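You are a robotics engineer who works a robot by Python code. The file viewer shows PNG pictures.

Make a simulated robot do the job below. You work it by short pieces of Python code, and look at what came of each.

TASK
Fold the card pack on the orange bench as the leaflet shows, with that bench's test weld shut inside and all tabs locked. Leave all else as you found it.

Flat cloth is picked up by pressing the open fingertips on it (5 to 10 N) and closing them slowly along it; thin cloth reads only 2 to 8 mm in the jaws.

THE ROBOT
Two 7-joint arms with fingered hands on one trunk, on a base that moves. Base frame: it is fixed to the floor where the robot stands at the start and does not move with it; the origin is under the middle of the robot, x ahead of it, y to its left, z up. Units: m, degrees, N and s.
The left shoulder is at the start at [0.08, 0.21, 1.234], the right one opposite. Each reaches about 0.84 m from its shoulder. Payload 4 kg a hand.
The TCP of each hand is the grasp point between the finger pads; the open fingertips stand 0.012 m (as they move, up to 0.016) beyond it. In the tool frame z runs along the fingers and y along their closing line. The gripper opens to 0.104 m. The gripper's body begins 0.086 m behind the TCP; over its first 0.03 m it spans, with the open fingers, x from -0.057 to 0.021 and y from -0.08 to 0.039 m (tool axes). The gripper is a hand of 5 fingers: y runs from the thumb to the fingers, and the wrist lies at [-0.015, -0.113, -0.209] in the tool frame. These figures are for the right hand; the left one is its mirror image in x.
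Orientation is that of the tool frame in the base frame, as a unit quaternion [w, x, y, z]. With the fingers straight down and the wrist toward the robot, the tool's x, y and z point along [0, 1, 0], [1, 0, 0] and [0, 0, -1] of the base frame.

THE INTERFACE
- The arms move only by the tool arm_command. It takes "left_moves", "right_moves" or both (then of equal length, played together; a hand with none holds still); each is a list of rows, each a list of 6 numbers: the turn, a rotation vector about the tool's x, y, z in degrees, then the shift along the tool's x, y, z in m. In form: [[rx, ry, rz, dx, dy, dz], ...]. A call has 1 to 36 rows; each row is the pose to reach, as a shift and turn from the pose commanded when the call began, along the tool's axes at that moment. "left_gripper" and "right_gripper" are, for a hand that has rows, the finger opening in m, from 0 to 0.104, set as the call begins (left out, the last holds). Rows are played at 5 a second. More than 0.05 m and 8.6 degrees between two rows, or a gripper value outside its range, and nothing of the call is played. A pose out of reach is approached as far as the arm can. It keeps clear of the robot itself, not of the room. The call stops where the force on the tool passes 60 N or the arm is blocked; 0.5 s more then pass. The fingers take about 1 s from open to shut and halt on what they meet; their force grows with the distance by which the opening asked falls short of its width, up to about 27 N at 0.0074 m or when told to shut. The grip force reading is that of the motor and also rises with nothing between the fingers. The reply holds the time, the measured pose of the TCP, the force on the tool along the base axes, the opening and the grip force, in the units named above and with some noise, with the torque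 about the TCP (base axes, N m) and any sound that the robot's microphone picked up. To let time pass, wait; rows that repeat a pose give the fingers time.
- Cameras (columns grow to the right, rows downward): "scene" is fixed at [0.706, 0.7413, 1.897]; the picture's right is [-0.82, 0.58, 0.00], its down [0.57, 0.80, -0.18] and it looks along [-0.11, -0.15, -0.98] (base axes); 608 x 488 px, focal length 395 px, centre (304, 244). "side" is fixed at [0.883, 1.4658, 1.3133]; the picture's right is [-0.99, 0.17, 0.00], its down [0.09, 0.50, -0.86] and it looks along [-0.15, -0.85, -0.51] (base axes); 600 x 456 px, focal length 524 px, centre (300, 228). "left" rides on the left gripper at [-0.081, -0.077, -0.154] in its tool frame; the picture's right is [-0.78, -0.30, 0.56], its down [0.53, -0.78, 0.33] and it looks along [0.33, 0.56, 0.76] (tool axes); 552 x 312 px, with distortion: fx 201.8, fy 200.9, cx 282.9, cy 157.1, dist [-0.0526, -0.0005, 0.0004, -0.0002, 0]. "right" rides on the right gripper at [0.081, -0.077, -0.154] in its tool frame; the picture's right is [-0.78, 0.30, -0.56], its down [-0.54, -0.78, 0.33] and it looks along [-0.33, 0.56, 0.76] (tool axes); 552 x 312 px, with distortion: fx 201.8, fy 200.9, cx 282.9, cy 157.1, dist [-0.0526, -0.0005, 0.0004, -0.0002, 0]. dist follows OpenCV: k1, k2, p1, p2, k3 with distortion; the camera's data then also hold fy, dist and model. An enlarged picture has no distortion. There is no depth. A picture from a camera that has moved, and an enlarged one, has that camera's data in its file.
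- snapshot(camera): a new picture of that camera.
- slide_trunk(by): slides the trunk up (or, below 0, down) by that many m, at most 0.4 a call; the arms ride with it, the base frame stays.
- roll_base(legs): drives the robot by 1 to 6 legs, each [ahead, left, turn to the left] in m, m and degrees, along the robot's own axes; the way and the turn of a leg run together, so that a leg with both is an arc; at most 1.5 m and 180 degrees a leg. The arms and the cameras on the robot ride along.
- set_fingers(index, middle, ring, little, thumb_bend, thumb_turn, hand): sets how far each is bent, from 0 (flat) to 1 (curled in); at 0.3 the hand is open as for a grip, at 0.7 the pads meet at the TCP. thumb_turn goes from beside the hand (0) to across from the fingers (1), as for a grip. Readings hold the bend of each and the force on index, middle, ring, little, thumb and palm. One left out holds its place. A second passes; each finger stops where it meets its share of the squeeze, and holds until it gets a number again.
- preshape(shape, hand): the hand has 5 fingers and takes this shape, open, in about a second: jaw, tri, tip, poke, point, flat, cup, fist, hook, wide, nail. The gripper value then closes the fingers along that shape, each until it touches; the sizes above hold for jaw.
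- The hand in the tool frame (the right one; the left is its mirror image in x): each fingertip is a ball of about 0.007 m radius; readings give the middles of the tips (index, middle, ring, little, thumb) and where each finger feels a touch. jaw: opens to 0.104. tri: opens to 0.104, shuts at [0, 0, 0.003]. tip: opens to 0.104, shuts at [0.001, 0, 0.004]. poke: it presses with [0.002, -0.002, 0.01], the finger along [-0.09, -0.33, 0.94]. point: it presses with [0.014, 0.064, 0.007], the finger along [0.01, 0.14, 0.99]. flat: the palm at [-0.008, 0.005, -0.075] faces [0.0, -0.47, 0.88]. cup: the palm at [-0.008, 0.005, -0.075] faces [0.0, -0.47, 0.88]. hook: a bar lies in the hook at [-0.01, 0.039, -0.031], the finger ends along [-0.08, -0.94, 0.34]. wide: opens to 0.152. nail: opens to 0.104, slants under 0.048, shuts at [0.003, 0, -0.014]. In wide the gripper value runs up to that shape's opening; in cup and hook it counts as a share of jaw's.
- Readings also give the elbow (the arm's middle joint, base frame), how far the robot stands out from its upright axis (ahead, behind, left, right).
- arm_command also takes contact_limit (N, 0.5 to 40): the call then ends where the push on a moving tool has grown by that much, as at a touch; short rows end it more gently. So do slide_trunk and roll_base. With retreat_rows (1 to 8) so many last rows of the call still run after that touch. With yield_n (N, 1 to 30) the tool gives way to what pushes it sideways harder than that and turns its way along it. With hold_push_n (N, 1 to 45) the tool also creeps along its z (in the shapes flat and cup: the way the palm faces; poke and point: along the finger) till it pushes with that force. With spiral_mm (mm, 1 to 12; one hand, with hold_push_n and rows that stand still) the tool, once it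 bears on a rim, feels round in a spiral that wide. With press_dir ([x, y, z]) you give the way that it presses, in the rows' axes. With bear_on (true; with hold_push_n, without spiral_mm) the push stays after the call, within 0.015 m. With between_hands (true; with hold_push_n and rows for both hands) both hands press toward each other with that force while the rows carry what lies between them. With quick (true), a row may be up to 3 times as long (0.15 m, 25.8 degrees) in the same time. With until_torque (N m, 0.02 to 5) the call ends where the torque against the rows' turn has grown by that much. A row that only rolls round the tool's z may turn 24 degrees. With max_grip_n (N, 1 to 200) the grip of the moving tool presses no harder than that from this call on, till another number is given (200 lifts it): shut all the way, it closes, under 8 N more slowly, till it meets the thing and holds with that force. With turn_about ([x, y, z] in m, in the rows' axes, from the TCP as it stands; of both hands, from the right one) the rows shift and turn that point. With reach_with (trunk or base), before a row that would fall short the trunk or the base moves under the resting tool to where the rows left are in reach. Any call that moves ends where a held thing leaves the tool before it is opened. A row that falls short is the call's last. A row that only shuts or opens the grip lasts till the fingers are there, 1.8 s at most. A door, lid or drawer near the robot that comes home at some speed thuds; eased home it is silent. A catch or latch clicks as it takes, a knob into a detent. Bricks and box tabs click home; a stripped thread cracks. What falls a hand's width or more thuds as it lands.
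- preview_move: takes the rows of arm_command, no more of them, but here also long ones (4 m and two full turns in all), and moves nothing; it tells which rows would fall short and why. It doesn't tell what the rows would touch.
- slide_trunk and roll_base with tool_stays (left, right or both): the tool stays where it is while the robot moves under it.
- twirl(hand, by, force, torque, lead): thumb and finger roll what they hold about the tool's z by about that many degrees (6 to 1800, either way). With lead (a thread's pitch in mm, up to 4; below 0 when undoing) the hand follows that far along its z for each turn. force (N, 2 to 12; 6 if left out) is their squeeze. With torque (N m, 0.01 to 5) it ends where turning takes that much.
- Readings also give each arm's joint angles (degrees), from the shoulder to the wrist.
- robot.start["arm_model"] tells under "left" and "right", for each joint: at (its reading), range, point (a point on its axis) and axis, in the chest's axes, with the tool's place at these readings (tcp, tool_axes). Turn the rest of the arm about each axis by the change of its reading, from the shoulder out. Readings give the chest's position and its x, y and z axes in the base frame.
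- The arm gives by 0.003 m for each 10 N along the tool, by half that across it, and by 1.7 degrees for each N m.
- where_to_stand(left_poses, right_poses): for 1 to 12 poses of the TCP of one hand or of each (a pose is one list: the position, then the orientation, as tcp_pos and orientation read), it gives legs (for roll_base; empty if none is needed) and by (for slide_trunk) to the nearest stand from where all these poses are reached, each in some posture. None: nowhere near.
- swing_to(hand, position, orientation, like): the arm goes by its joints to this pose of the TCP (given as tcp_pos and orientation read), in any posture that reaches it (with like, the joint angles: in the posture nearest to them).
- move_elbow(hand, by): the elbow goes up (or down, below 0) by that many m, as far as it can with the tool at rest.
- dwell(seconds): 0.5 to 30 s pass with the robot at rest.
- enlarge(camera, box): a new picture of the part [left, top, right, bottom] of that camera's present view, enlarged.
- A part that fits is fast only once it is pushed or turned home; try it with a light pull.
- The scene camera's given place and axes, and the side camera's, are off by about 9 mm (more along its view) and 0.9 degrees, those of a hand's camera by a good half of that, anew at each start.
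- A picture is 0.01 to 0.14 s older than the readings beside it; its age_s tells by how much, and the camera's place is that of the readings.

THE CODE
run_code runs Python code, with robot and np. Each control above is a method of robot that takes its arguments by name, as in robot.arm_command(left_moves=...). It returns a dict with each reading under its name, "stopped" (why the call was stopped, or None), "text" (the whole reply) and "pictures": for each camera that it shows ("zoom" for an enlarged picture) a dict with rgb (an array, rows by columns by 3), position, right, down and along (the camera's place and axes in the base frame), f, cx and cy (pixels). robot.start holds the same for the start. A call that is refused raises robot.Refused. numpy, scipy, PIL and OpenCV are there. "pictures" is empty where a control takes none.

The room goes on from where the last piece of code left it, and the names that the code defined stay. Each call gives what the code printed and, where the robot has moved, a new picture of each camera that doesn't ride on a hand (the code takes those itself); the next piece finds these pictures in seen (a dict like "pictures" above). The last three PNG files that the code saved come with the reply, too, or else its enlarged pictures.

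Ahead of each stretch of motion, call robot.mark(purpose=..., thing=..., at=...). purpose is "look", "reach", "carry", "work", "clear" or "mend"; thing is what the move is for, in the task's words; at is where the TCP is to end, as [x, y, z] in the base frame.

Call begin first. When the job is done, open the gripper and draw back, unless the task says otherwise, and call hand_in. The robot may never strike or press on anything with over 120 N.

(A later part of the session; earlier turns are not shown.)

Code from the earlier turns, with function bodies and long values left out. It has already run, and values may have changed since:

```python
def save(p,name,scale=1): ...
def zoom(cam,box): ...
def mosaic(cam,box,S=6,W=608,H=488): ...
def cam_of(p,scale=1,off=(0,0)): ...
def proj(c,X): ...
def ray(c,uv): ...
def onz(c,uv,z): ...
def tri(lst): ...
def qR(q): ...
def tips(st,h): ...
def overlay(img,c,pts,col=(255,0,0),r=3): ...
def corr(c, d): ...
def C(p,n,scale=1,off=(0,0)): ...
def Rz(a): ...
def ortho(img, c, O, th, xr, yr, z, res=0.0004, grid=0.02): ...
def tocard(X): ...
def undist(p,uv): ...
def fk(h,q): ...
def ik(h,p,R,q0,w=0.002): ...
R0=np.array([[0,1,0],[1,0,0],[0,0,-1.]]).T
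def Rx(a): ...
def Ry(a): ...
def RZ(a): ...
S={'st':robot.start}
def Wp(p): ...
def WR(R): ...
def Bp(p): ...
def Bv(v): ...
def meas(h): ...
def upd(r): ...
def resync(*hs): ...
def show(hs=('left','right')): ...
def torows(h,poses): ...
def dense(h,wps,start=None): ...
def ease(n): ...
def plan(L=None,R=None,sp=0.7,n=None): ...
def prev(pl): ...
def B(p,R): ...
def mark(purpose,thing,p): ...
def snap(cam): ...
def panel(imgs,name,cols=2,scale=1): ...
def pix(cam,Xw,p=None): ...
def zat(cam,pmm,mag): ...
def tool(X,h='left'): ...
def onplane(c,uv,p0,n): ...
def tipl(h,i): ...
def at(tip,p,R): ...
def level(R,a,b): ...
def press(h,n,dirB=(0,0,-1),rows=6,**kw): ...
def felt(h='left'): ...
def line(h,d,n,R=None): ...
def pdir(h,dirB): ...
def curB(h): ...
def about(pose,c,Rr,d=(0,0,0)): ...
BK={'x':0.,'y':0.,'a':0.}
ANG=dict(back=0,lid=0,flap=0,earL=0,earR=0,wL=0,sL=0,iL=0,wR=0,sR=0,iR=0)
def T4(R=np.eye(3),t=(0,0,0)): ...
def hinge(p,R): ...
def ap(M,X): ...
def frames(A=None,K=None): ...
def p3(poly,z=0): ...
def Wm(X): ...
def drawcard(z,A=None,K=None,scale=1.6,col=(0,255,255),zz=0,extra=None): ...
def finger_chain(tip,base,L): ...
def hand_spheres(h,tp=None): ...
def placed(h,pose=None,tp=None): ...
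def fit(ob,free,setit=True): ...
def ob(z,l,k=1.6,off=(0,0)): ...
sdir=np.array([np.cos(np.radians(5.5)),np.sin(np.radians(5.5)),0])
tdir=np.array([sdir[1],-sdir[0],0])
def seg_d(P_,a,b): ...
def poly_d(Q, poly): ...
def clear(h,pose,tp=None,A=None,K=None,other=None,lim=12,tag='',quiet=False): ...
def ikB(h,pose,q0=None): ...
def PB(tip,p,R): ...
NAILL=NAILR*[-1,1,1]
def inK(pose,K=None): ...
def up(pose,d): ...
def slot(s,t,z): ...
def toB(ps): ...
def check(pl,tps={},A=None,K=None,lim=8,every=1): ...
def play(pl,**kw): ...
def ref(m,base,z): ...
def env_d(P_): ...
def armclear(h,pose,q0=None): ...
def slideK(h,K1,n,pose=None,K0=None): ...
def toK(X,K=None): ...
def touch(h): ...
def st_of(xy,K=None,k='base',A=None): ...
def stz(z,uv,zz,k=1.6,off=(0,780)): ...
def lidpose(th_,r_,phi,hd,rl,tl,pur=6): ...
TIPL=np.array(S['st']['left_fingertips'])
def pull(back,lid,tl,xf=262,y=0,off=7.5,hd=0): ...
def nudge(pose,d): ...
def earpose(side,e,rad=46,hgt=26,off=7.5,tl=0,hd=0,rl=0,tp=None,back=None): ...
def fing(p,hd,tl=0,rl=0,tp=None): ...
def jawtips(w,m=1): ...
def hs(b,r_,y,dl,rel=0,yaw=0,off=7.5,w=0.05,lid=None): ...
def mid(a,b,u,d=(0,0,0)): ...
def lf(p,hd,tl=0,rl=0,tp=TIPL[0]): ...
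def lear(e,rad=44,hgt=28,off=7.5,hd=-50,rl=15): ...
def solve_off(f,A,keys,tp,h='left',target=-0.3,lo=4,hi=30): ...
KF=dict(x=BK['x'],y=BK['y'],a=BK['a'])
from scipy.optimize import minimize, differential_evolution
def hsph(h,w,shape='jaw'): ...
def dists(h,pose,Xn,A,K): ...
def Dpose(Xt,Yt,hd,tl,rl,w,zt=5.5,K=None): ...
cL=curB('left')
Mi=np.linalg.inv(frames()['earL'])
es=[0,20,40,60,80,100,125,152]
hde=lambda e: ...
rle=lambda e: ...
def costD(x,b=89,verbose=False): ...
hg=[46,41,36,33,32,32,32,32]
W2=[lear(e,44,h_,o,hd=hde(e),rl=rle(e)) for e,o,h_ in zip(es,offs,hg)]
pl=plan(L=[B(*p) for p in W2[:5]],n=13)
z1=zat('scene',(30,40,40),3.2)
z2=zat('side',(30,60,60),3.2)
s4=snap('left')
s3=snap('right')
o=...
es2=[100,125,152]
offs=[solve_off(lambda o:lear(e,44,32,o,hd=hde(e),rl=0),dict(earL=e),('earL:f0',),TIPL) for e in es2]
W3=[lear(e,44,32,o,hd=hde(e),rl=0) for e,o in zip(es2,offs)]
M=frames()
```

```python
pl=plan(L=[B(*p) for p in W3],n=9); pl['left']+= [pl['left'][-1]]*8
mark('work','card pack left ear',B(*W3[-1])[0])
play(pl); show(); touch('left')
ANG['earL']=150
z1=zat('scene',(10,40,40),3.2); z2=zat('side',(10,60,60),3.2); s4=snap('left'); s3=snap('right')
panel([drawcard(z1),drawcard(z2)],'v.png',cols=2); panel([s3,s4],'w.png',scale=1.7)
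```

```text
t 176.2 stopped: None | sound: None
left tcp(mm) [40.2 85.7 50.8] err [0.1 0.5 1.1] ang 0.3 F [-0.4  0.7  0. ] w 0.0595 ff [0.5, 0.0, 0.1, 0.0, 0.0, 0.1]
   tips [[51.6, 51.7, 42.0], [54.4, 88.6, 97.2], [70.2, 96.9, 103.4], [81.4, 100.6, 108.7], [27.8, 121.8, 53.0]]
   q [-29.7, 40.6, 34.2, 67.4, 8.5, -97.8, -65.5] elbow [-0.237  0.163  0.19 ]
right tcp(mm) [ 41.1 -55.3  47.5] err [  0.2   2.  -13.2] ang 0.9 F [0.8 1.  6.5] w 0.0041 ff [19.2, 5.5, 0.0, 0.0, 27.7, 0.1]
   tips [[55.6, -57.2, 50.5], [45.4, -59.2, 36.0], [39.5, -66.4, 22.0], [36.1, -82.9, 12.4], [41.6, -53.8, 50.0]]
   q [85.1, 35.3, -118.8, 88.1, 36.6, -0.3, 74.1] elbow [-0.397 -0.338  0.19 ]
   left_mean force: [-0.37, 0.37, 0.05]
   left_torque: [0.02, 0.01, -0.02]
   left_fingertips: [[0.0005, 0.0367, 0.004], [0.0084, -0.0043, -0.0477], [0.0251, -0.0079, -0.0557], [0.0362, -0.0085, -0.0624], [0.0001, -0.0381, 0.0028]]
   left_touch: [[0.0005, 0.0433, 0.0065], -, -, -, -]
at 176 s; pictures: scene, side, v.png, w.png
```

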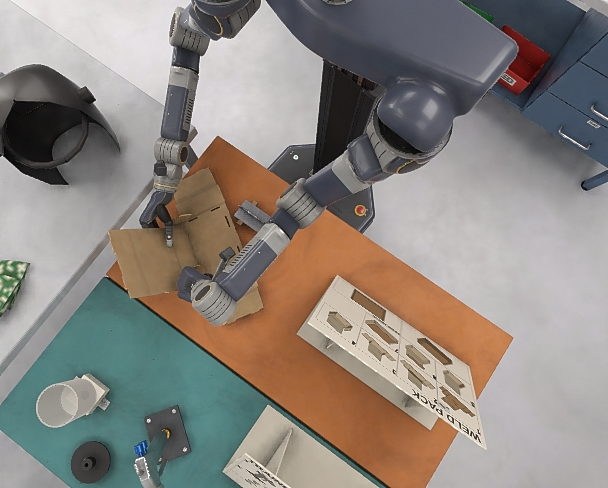

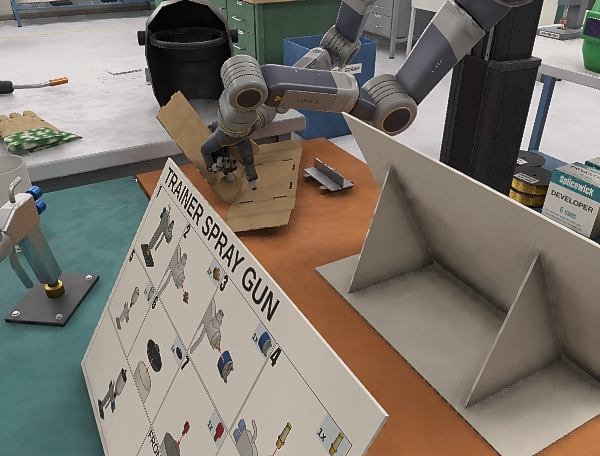

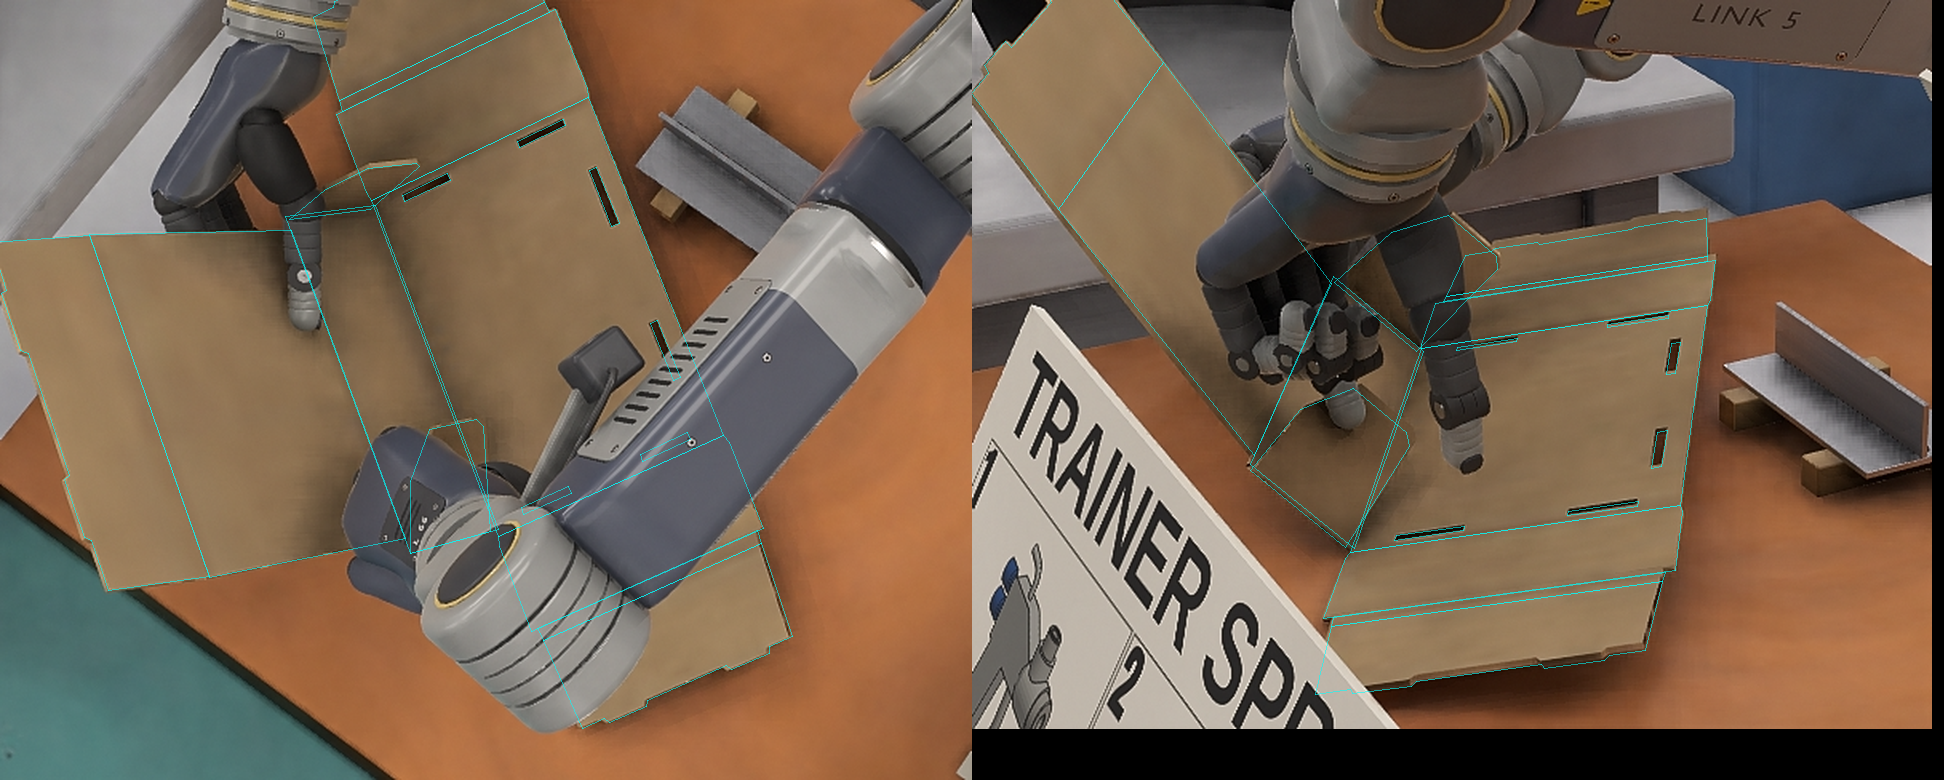

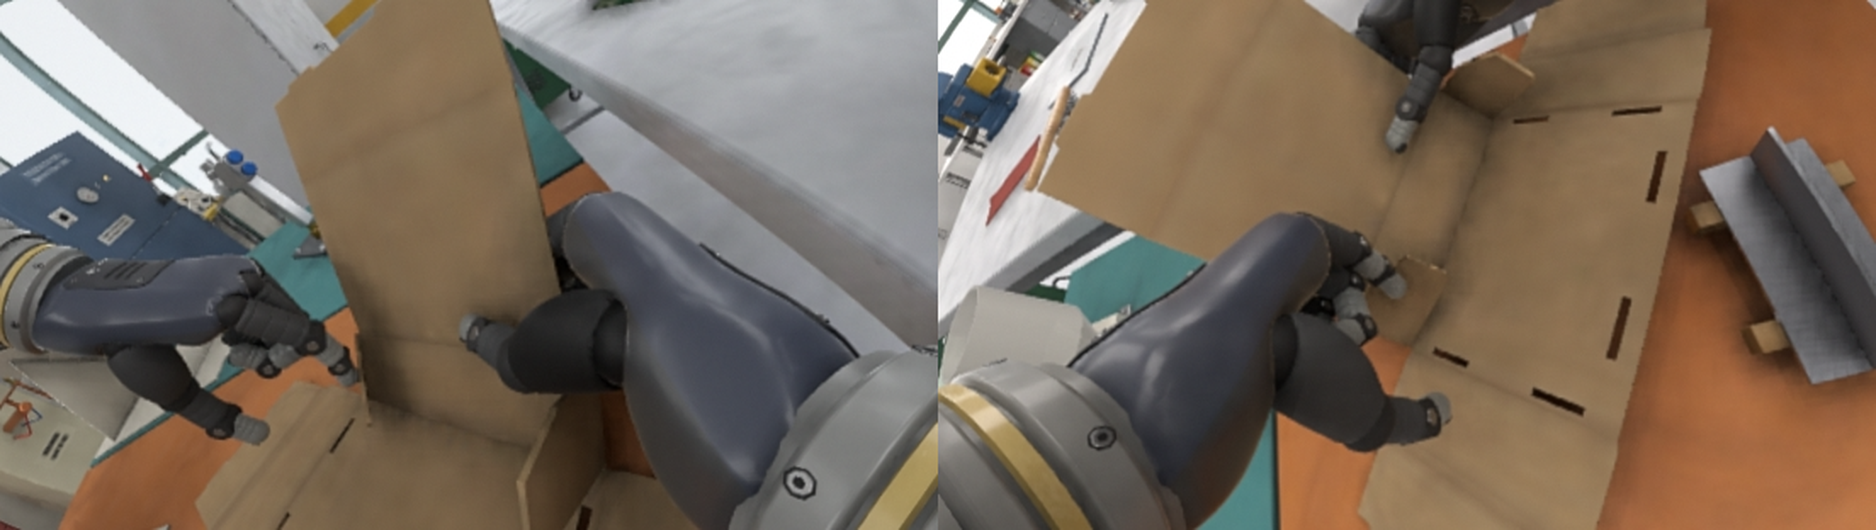

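```python
KF=dict(x=BK['x'],y=BK['y'],a=BK['a'])
KF0=ap(frames()['base'],(66.5,0,0)); print(KF0)
THL=NAILL[4]*1000
def th(p,hd,tl,rl=0,tp=THL,K=None): return inK(PB(tp,p,RZ(hd)@Ry(-tl)@Rx(rl)@R0),K or KF)
X,n=hand_spheres('left',NAILL); print(np.round(X[-8:],1))
for hd in(-60,-70,-80,-90):
  for tl in(10,20,28):
    best=None
    for y in np.arange(216,195,-1.):
        P_=th((-10,y,5),hd,tl); c=clear('left',P_,NAILL,A=dict(earL=90),lim=20,quiet=True)
        if min(v for k,v in c.items() if k.startswith('iL'))<0: break
        best=(y,P_,c)
    y,P_,c=best; q,e,el,wr,o_=armclear('left',th((-10,220,5),hd,tl))
    print(hd,tl,y,{k:v for k,v in c.items() if v<12},q,e,el,wr,o_)
```

```text
[20.7256 -1.3708 -0.0438]
[[  -6.   -32.  -105.    17. ]
 [  -5.1  -36.4  -87.8   17. ]
 [  -4.1  -40.8  -70.6   15. ]
 [  -3.2  -45.2  -53.3   11. ]
 [  -2.2  -49.6  -36.1   10. ]
 [  -1.3  -54.   -18.9    9.5]
 [  -1.1  -42.8  -16.2    8. ]
 [  -1.   -31.6  -13.6    7.3]]
Traceback (most recent call last):
  File "code87", line 13, in <module>
    y,P_,c=best; q,e,el,wr,o_=armclear('left',th((-10,220,5),hd,tl))
    ^^^^^^
TypeError: cannot unpack non-iterable NoneType object
at 176 s; pictures: none, as the robot has not moved
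```

```python
for x in(-35,-22):
 for hd in(-50,-60,-70):
  for tl in(10,14,18):
    z=8.3 if x==-35 else 6.3
    P_=th((x,202,z),hd,tl); c=clear('left',P_,NAILL,A=dict(earL=90),lim=7,quiet=True)
    q,e,el,wr,o_=armclear('left',th((x,226,z),hd,tl))
    print(x,hd,tl,c,q,e,wr,o_)
```

```text
-35 -50 10 {'bench:thtip': 4.5, 'bench:thumb': 3.6, 'wL:f0tip': 0.8, 'sL:f0tip': -0.4, 'iL:thtip': 1.3, 'iL:thumb': 0.1, 'iL:f0tip': 0.0} [ -11.   33.   43.   64.   24.  -99. -100.] 0.0 [ 18. 362. 187.] {'leaflet': -2}
-35 -50 14 {'bench:thtip': 3.7, 'bench:thumb': 2.0, 'wL:f0tip': 4.7, 'sL:f0tip': 3.5, 'iL:thtip': 1.3, 'iL:thumb': 0.4, 'iL:f0tip': 3.7} [ -10.   33.   45.   63.   27. -101. -102.] 0.0 [ 15. 373. 178.] {'leaflet': -8}
-35 -50 18 {'bench:thtip': 2.9, 'bench:thumb': 0.4, 'iL:thtip': 1.3, 'iL:thumb': 0.9} [  -9.   34.   47.   61.   29. -102. -104.] 0.0 [ 12. 385. 169.] {'leaflet': -13}
-35 -60 10 {'bench:thtip': 4.5, 'bench:thumb': 3.6, 'wL:f0tip': -1.9, 'sL:f0tip': -1.7, 'iL:thtip': 1.1, 'iL:thumb': 0.6, 'iL:f0tip': 2.9} [  -8.   36.   40.   58.   22. -104. -107.] 0.0 [ 38. 362. 187.] {'leaflet': 4}
-35 -60 14 {'bench:thtip': 3.7, 'bench:thumb': 2.0, 'wL:f0tip': 2.1, 'sL:f0tip': 2.1, 'iL:thtip': 1.3, 'iL:thumb': 1.0, 'iL:f0tip': 4.9} [  -6.   37.   42.   56.   24. -105. -108.] 0.0 [ 37. 374. 178.] {'leaflet': -2}
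-35 -60 18 {'bench:thtip': 2.9, 'bench:thumb': 0.4, 'wL:f0tip': 5.9, 'sL:f0tip': 5.9, 'iL:thtip': 1.3, 'iL:thumb': 1.6} [  -5.   38.   43.   54.   26. -107. -110.] 0.0 [ 36. 385. 169.] {'leaflet': -7}
-35 -70 10 {'bench:thtip': 4.5, 'bench:thumb': 3.6, 'wL:f0tip': -3.6, 'wL:f0': 5.5, 'sL:f0tip': -0.0, 'iL:thtip': 0.8, 'iL:thumb': 1.7, 'iL:f0tip': 6.3} [  -5.   39.   37.   52.   20. -108. -114.] 0.0 [ 58. 359. 187.] {'leaflet': 11}
-35 -70 14 {'bench:thtip': 3.7, 'bench:thumb': 2.0, 'wL:f0tip': 0.4, 'sL:f0tip': 2.1, 'iL:thtip': 1.3, 'iL:thumb': 2.1} [  -3.   40.   38.   50.   21. -109. -115.] 0.0 [ 59. 371. 178.] {'leaflet': 4}
-35 -70 18 {'bench:thtip': 2.9, 'bench:thumb': 0.4, 'wL:f0tip': 4.3, 'sL:f0tip': 5.0, 'iL:thtip': 1.3, 'iL:thumb': 2.6} [  -1.   41.   39.   46.   23. -110. -117.] 0.0 [ 61. 382. 169.] {'leaflet': -1}
-22 -50 10 {'bench:thtip': 2.5, 'bench:thumb': 1.6, 'wL:f0tip': 1.1, 'sL:f0tip': -0.1, 'iL:thtip': 0.9, 'iL:thumb': -2.2, 'iL:f0tip': 0.4} [ -11.   35.   43.   61.   23.  -98. -100.] 0.0 [ 29. 356. 185.] {'leaflet': 6}
-22 -50 14 {'bench:thtip': 1.7, 'bench:thumb': 0.0, 'wL:f0tip': 5.0, 'sL:f0tip': 3.9, 'iL:thtip': 0.9, 'iL:thumb': -2.3, 'iL:f0tip': 4.0} [  -9.   35.   45.   60.   26.  -99. -102.] 0.0 [ 27. 368. 176.] {'leaflet': 1}
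-22 -50 18 {'bench:thtip': 0.9, 'bench:thumb': -1.6, 'iL:thtip': 0.9, 'iL:thumb': -2.0} [  -8.   35.   46.   58.   28. -100. -104.] 0.0 [ 24. 379. 167.] {'leaflet': -6}
-22 -60 10 {'bench:thtip': 2.5, 'bench:thumb': 1.6, 'wL:f0tip': -1.6, 'sL:f0tip': -1.3, 'iL:thtip': 0.7, 'iL:thumb': -0.0, 'iL:f0tip': 3.1} [  -7.   38.   40.   55.   21. -102. -107.] 0.0 [ 50. 356. 185.] {'leaflet': 11}
-22 -60 14 {'bench:thtip': 1.7, 'bench:thumb': 0.0, 'wL:f0tip': 2.4, 'sL:f0tip': 2.5, 'iL:thtip': 0.9, 'iL:thumb': 0.2, 'iL:f0tip': 5.2} [  -6.   39.   41.   53.   23. -103. -109.] 0.0 [ 49. 368. 176.] {'leaflet': 6}
-22 -60 18 {'bench:thtip': 0.9, 'bench:thumb': -1.6, 'wL:f0tip': 6.3, 'sL:f0tip': 6.3, 'iL:thtip': 0.9, 'iL:thumb': 0.6} [  -4.   39.   43.   50.   25. -105. -110.] 0.0 [ 48. 380. 167.] {'leaflet': -1}
-22 -70 10 {'bench:thtip': 2.5, 'bench:thumb': 1.6, 'wL:f0tip': -3.2, 'wL:f0': 5.9, 'sL:f0tip': 0.2, 'iL:thtip': 0.4, 'iL:thumb': 1.8, 'iL:f0tip': 6.4} [  -5.   42.   36.   49.   19. -106. -114.] 0.0 [ 70. 353. 185.] {'leaflet': 16}
-22 -70 14 {'bench:thtip': 1.7, 'bench:thumb': 0.0, 'wL:f0tip': 0.8, 'sL:f0tip': 2.4, 'iL:thtip': 0.9, 'iL:thumb': 2.1} [  -3.   43.   37.   46.   21. -107. -115.] 0.0 [ 71. 365. 176.] {'leaflet': 11}
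-22 -70 18 {'bench:thtip': 0.9, 'bench:thumb': -1.6, 'wL:f0tip': 4.7, 'sL:f0tip': 5.4, 'iL:thtip': 0.9, 'iL:thumb': 2.7} [  -1.   44.   39.   42.   22. -108. -117.] 0.0 [ 72. 376. 167.] {'leaflet': 5}
at 176 s; pictures: none, as the robot has not moved
```

```python
for hd,tl,y in((35,20,191),(30,20,194),(40,20,188),(35,26,192)):
    for x in(-78,-58,-55,-52):
        P_=th((x,y,12),hd,tl); c=clear('left',P_,NAILL,A=dict(earL=90),lim=9,quiet=True)
        print(hd,tl,y,x,c,np.round(toK(P_[0]+P_[1]@NAILL[0]*1000,KF)))
    print(armclear('left',P_))
E0=th((-78,192,12),33,20); E1=th((-55,192,12),33,20)
offs=[solve_off(lambda o:lear(e,46,32,o,hd=-42,rl=0),dict(earL=e),('earL:f0',),TIPL) for e in (125,100)]
Wa=[lear(125,46,32,offs[0]+2,hd=-42,rl=0),lear(100,48,32,offs[1]+4,hd=-35,rl=0),inK((np.array([-12,158,72.]),RZ(-12)@Ry(-7)@R0),KF)]
pa=plan(L=[B(*p) for p in Wa],sp=0.6); check(pa,{'left':TIPL},A=dict(earL=88),lim=10)
T104=TIPL.copy(); T104[0,1]=0.059; T104[4,1]=-0.06
clear('left',Wa[-1],T104,A=dict(earL=80),lim=25)
```

```text
35 20 191 -78 {'bench:thtip': 6.2, 'bench:thumb': 3.3} [-31. 224.  33.]
35 20 191 -58 {'bench:thtip': 6.2, 'bench:thumb': 3.3, 'iL:thtip': 1.7, 'iL:thumb': 7.7} [-11. 224.  33.]
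35 20 191 -55 {'bench:thtip': 6.2, 'bench:thumb': 3.3, 'iL:thtip': 1.2, 'iL:thumb': 4.8} [ -8. 224.  33.]
35 20 191 -52 {'bench:thtip': 6.2, 'bench:thumb': 3.3, 'iL:thtip': 0.6, 'iL:thumb': 1.8} [ -5. 224.  33.]
(array([-30.,  -6.,  18.,  98., -25., -41.,  33.]), np.float64(0.0), array([-438.,  281.,  133.]), array([-146.,  217.,  168.]), {})
30 20 194 -78 {'bench:thtip': 6.2, 'bench:thumb': 3.3} [-29. 223.  33.]
30 20 194 -58 {'bench:thtip': 6.2, 'bench:thumb': 3.3, 'iL:thtip': 1.7} [ -9. 223.  33.]
30 20 194 -55 {'bench:thtip': 6.2, 'bench:thumb': 3.3, 'iL:thtip': 1.2, 'iL:thumb': 6.3} [ -6. 223.  33.]
30 20 194 -52 {'bench:thtip': 6.2, 'bench:thumb': 3.3, 'iL:thtip': 0.7, 'iL:thumb': 3.3} [ -3. 223.  33.]
(array([-27.,  -6.,  19.,  98., -15., -38.,  21.]), np.float64(0.0), array([-440.,  279.,  134.]), array([-144.,  232.,  168.]), {})
40 20 188 -78 {'bench:thtip': 6.2, 'bench:thumb': 3.3} [-34. 225.  33.]
40 20 188 -58 {'bench:thtip': 6.2, 'bench:thumb': 3.3, 'iL:thtip': 1.7, 'iL:thumb': 6.1} [-14. 225.  33.]
40 20 188 -55 {'bench:thtip': 6.2, 'bench:thumb': 3.3, 'sL:thumb': 7.7, 'iL:thtip': 1.2, 'iL:thumb': 3.1} [-11. 225.  33.]
40 20 188 -52 {'bench:thtip': 6.2, 'bench:thumb': 3.3, 'sL:thumb': 5.8, 'iL:thtip': 0.6, 'iL:thumb': 0.2} [ -8. 225.  33.]
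(array([-33.,  -5.,  18.,  98., -33., -45.,  43.]), np.float64(0.0), array([-434.,  281.,  133.]), array([-146.,  201.,  168.]), {})
35 26 192 -78 {'bench:thtip': 5.0, 'bench:thumb': 0.9} [-33. 223.  39.]
35 26 192 -58 {'bench:thtip': 5.0, 'bench:thumb': 0.9, 'iL:thtip': 1.7, 'iL:thumb': 8.4} [-13. 223.  39.]
35 26 192 -55 {'bench:thtip': 5.0, 'bench:thumb': 0.9, 'iL:thtip': 1.2, 'iL:thumb': 5.5} [-10. 223.  39.]
35 26 192 -52 {'bench:thtip': 5.0, 'bench:thumb': 0.9, 'iL:thtip': 0.6, 'iL:thumb': 2.5} [ -7. 223.  39.]
(array([-25.,  -9.,  12.,  98., -35., -34.,  43.]), np.float64(0.0), array([-453.,  285.,  136.]), array([-161.,  215.,  152.]), {})
Traceback (most recent call last):
  File "code78", line 3, in solve_off
    m=(lo+hi)/2; c=clear(h,f(m),tp,A=A,lim=60,quiet=True); d=min(v for k,v in c.items() if k.startswith(keys))
                   ~~~~~^^^^^^^^^^^^^^^^^^^^^^^^^^^^^^^^^
  File "code28", line 33, in clear
    X,n=placed(h,pose,tp); o=env_d(X[:,:3]); M=frames(A,K)
                             ~~~~~^^^^^^^^^
  File "code34", line 5, in env_d
    o=_env(P_); o['band']=np.min([seg_d(P_,BAND[i],BAND[i+1]) for i in range(len(BAND)-1)],0)-6; return o
  File "code28", line 25, in env_d
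    t=(P_-E0)@tdir; s=(P_-E0)@sdir; z=P_[:,2]; o={}
       ~~^~~
ValueError: setting an array element with a sequence. The requested array has an inhomogeneous shape after 2 dimensions. The detected shape was (2, 3) + inhomogeneous part.
at 176 s; pictures: none, as the robot has not moved
```

```python
EN0,EN1=E0,E1
E0=np.array([0,-166.7,0.])
print(sdir,tdir)
offs=[solve_off(lambda o:lear(e,46,32,o,hd=-42,rl=0),dict(earL=e),('earL:f0',),TIPL) for e in (125,100)]
Wa=[lear(125,46,32,offs[0]+2,hd=-42,rl=0),lear(100,48,32,offs[1]+4,hd=-35,rl=0),inK((np.array([-12,158,72.]),RZ(-12)@Ry(-7)@R0),KF)]
pa=plan(L=[B(*p) for p in Wa],sp=0.6); check({'left':pa['left'][5:]},{'left':TIPL},A=dict(earL=88),lim=10)
T104=TIPL.copy(); T104[0,1]=0.059; T104[4,1]=-0.06
clear('left',Wa[-1],T104,A=dict(earL=80),lim=25)
```

```text
[0.9954 0.0958 0.    ] [ 0.0958 -0.9954  0.    ]
rows 5 []
 {}
at 176 s; pictures: none, as the robot has not moved
```

```python
mark('reach','card pack left side wall',B(*EN1)[0])
play(pa)
r=upd(robot.preshape(shape='nail',hand='left')); show()
ANG['earL']=90
z1=zat('scene',(0,70,30),3.2); z2=zat('side',(0,90,40),3.2); s4=snap('left'); s3=snap('right')
panel([drawcard(z1),drawcard(z2)],'v.png',cols=2); panel([s3,s4],'w.png',scale=1.7)
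```

```text
t 180.3 stopped: None | sound: None
left tcp(mm) [ 18.6 177.   71.4] err [-1.4  1.7 -0.6] ang 0.1 F [-0.9 -0.6  0.9] w 0.0916 ff [0.1, 0.0, 0.0, 0.1, 0.1, 0.0]
   tips [[64.4, 140.5, 76.7], [15.8, 189.8, 118.2], [22.6, 205.7, 125.7], [28.3, 215.3, 132.3], [-27.0, 213.6, 62.3]]
   q [-37.1, 16.1, 46.5, 100.9, 20.6, -81.7, -46.9] elbow [-0.344  0.208  0.137]
right tcp(mm) [ 40.9 -55.2  47.6] err [  0.    2.1 -13.1] ang 0.9 F [0.5 0.1 7.9] w 0.0042 ff [20.3, 4.3, 0.0, 0.1, 28.0, 0.1]
   tips [[55.4, -57.1, 50.6], [46.2, -58.7, 35.8], [39.4, -66.2, 22.1], [36.0, -82.8, 12.5], [41.4, -53.6, 50.1]]
   q [85.0, 35.3, -118.7, 88.1, 36.7, -0.3, 74.1] elbow [-0.397 -0.338  0.19 ]
at 182 s; pictures: scene, side, v.png, w.png
```

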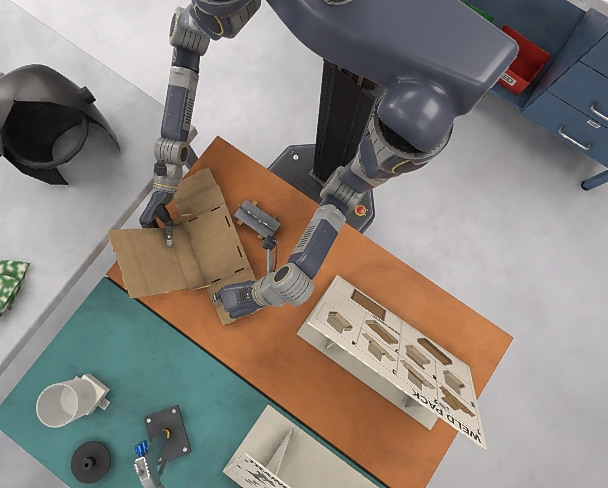

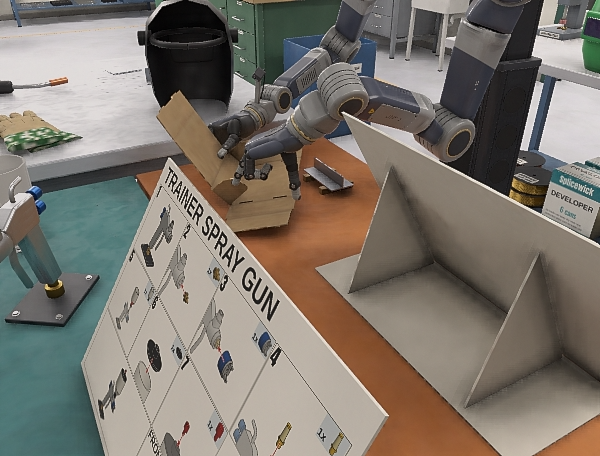

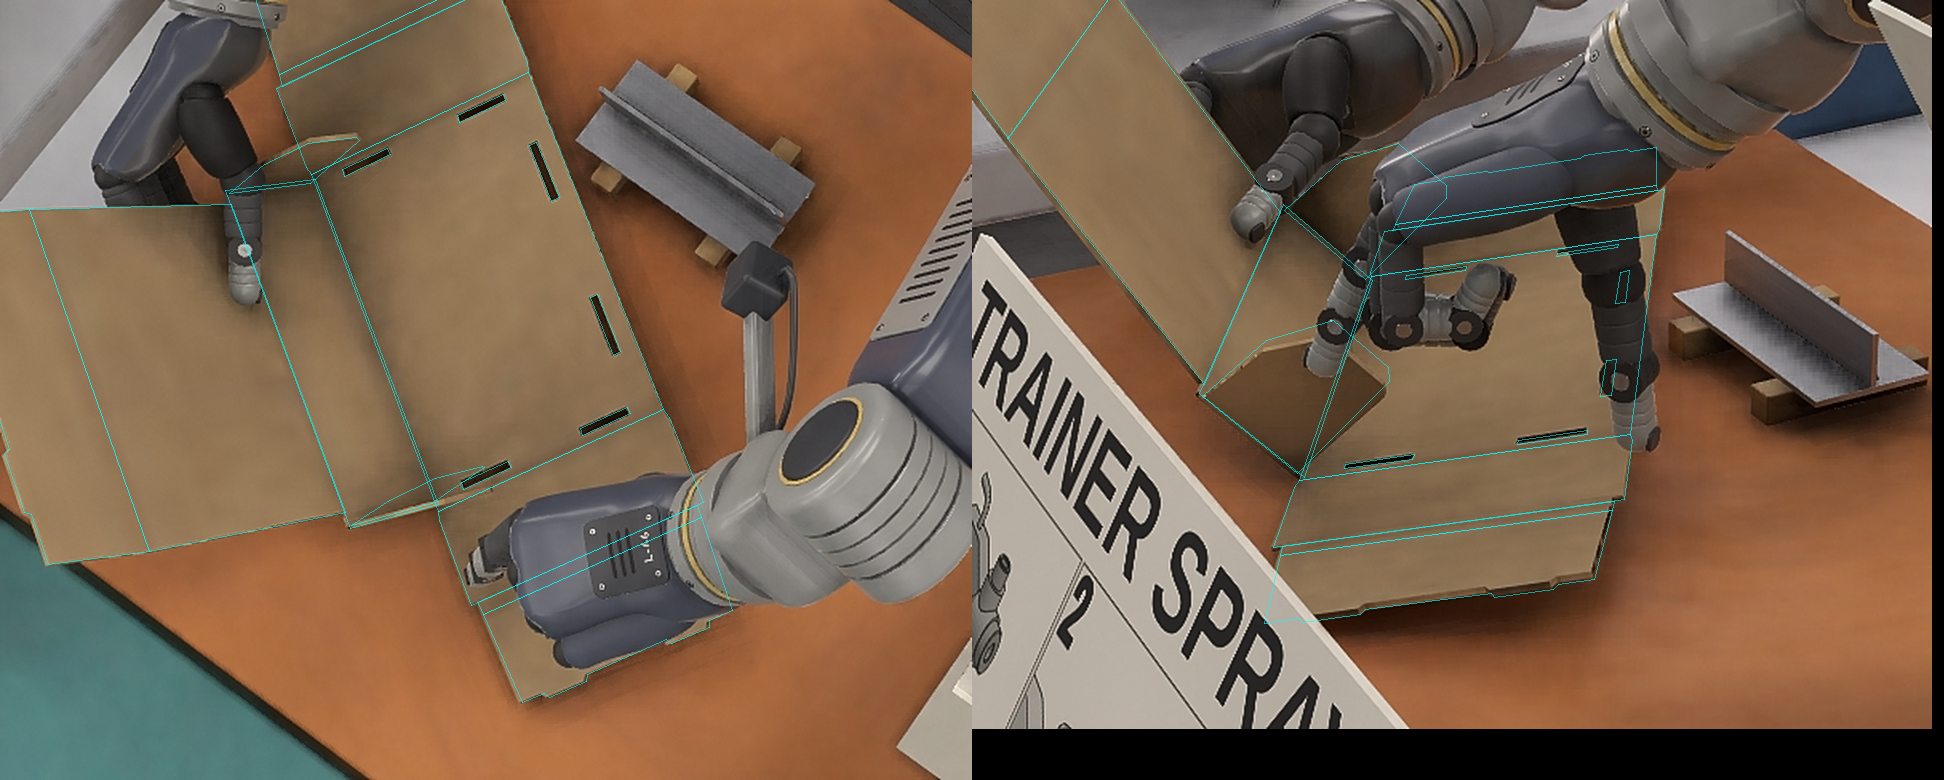

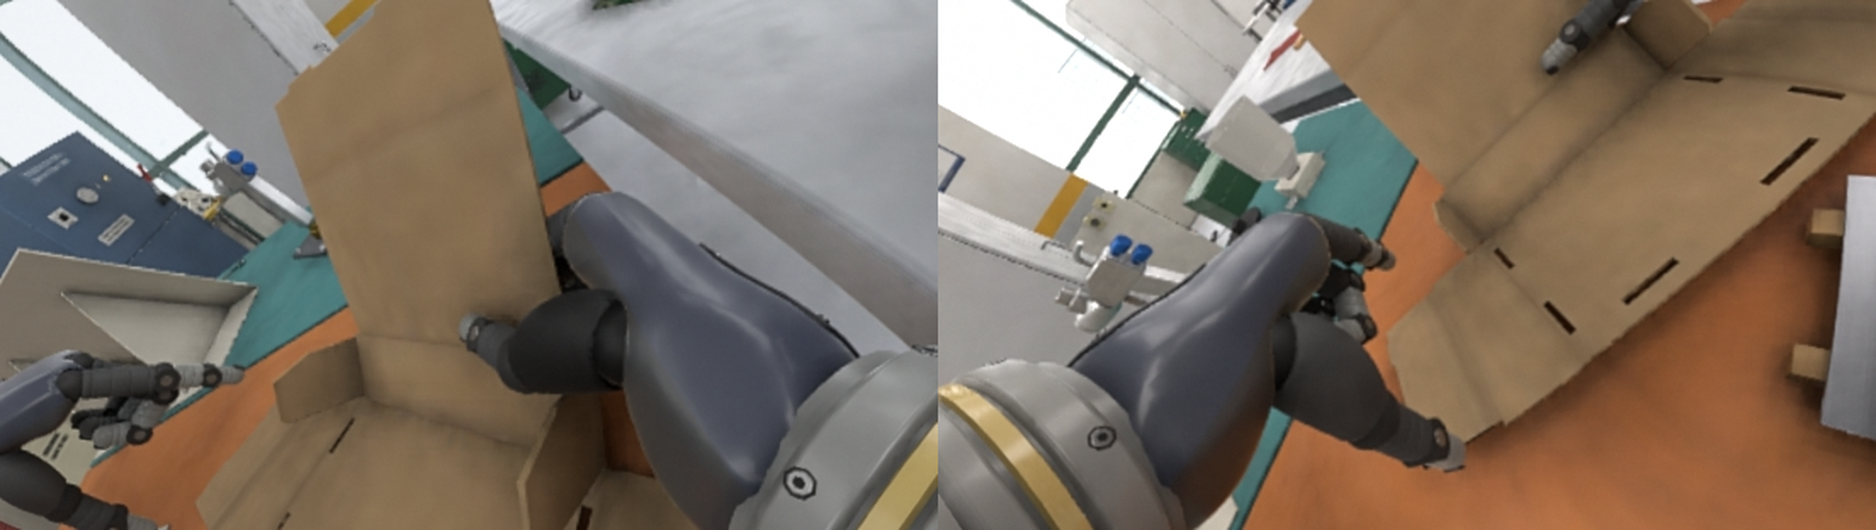

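```python
fit(ob(z1,[((492,490),'earL',(73.5,157)),((380,515),'earL',(114.7,132.6))][:1])+ob(z2,[((1384,386),'earL',(72,155,-1.3)),((1352,343),'earL',(101.6,157,-1.3))],off=(972,0)),['earL'])
EN0=th((-79,192,12),33,20); EN1=th((-54,192,12),33,20)
Wb=[th((-80,190,42),26,17),EN0,EN1]
pb=plan(L=[B(*p) for p in Wb[:2]],sp=0.7)
pb['left']+=[B(*mid(EN0,EN1,u)) for u in(0.25,0.55,0.85,1)]
check(pb,{'left':NAILL},lim=8)
q=None
for p in pb['left'][::3]:
    q,e,el,wr,o_=armclear('left',toB(p),q); print(q,e,el,wr,o_)
prev(pb)
```

```text
{'earL': np.float64(80.1)} res [ -2.   -2.6  -0.7   1.  -15.7  -4.8]
rows 14 [('l iL:thtip', (1.0, 13)), ('l bench:thumb', (3.3, 9)), ('l iL:thumb', (4.4, 13)), ('l bench:thtip', (6.2, 9))]
[-37.  15.  47. 101.  21. -80. -46.] 0.0 [-350.  210.  137.] [-85. 274. 265.] {'leaflet': 38}
[-41.   2.  45. 107.  19. -65. -28.] 0.0 [-404.  252.  130.] [-128.  275.  247.] {}
[-40.  -8.  35. 108.   3. -48.   3.] 0.0 [-447.  292.  136.] [-158.  257.  215.] {}
[-37. -12.  25. 102. -21. -39.  32.] 0.0 [-461.  302.  141.] [-170.  235.  168.] {}
[-37.  -7.  26.  99. -22. -40.  30.] 0.0 [-443.  288.  135.] [-151.  225.  168.] {}
every row is in reach
left fingertips at the last pose, as now bent (base frame): [[0.85, 0.68, 0.833], [0.776, 0.662, 0.858], [0.765, 0.674, 0.864], [0.758, 0.684, 0.871], [0.747, 0.641, 0.793]]
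at 185 s; pictures: scene, side
```

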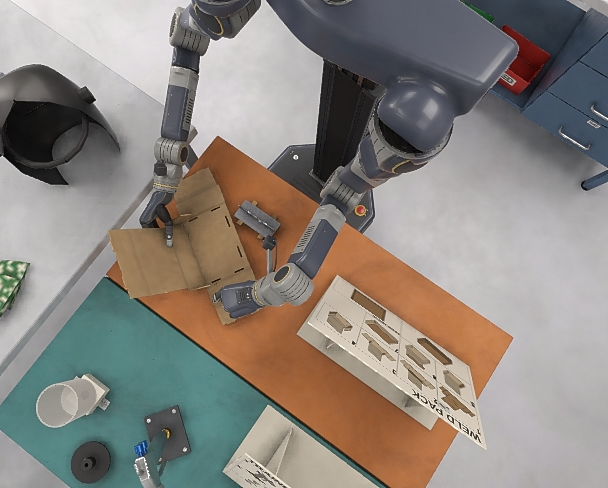

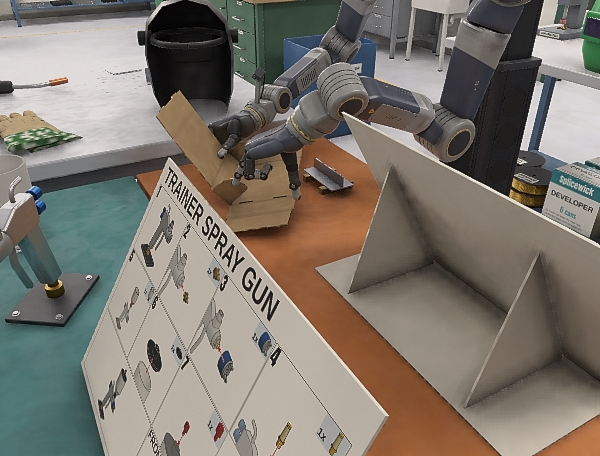

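```python
EN0=th((-80,192,11),33,20); EN1=th((-54,192,12),33,20)
pb=plan(L=[B(*th((-81,190,42),26,17)),B(*EN0)],sp=0.7)
pb['left']+=[B(*mid(EN0,EN1,u)) for u in(0.08,0.3,0.6,0.88,1)]
mark('reach','card pack left side wall',B(*EN1)[0])
play(pb,left_gripper=0.045); show(); touch('left')
print(np.round(toK(Bp(tips(S['st'],'left'))*1000,KF),1))
z1=zat('scene',(0,170,30),4.5); z2=zat('side',(0,200,30),4.5); s4=snap('left'); s3=snap('right')
ex=placed('left')[0][-4:]
panel([drawcard(z1,extra=ex),drawcard(z2,extra=ex)],'v.png',cols=2); panel([s3,s4],'w.png',scale=1.7)
```

```text
t 188.4 stopped: None | sound: None
left tcp(mm) [ 31.9 231.   10.2] err [0.5 1.6 0.1] ang 0.4 F [-0.  -0.1  0.5] w 0.0439 ff [0.0, 0.0, 0.0, 0.1, 0.0, 0.1]
   tips [[54.0, 233.9, 32.9], [10.8, 237.2, 53.5], [3.1, 254.0, 59.2], [0.1, 263.4, 65.1], [-1.6, 226.3, 13.3]]
   q [-44.2, -7.4, 31.8, 99.1, -21.7, -40.4, 31.5] elbow [-0.44   0.293  0.135]
right tcp(mm) [ 39.7 -54.7  47.1] err [ -1.2   2.6 -13.6] ang 0.9 F [ 0.1 -0.2  7.1] w 0.0042 ff [20.3, 4.3, 0.0, 0.0, 27.9, 0.0]
   tips [[54.2, -56.6, 50.1], [45.0, -58.2, 35.3], [38.1, -65.7, 21.6], [34.6, -82.3, 12.0], [40.2, -53.1, 49.6]]
   q [85.0, 35.3, -118.7, 88.0, 36.7, -0.4, 74.1] elbow [-0.397 -0.338  0.19 ]
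   left_torque: [0.0, 0.03, -0.03]
   left_fingertips: [[0.0001, 0.0287, -0.0138], [0.0084, -0.0043, -0.0477], [0.026, -0.0077, -0.055], [0.0356, -0.0074, -0.0613], [-0.0007, -0.0307, -0.0144]]
[[ -7.5 225.6  32.9]
 [-47.7 209.4  53.5]
 [-62.1 221.1  59.2]
 [-68.9 228.1  65.1]
 [-54.  194.2  13.3]]
at 188 s; pictures: scene, side, v.png, w.png
```

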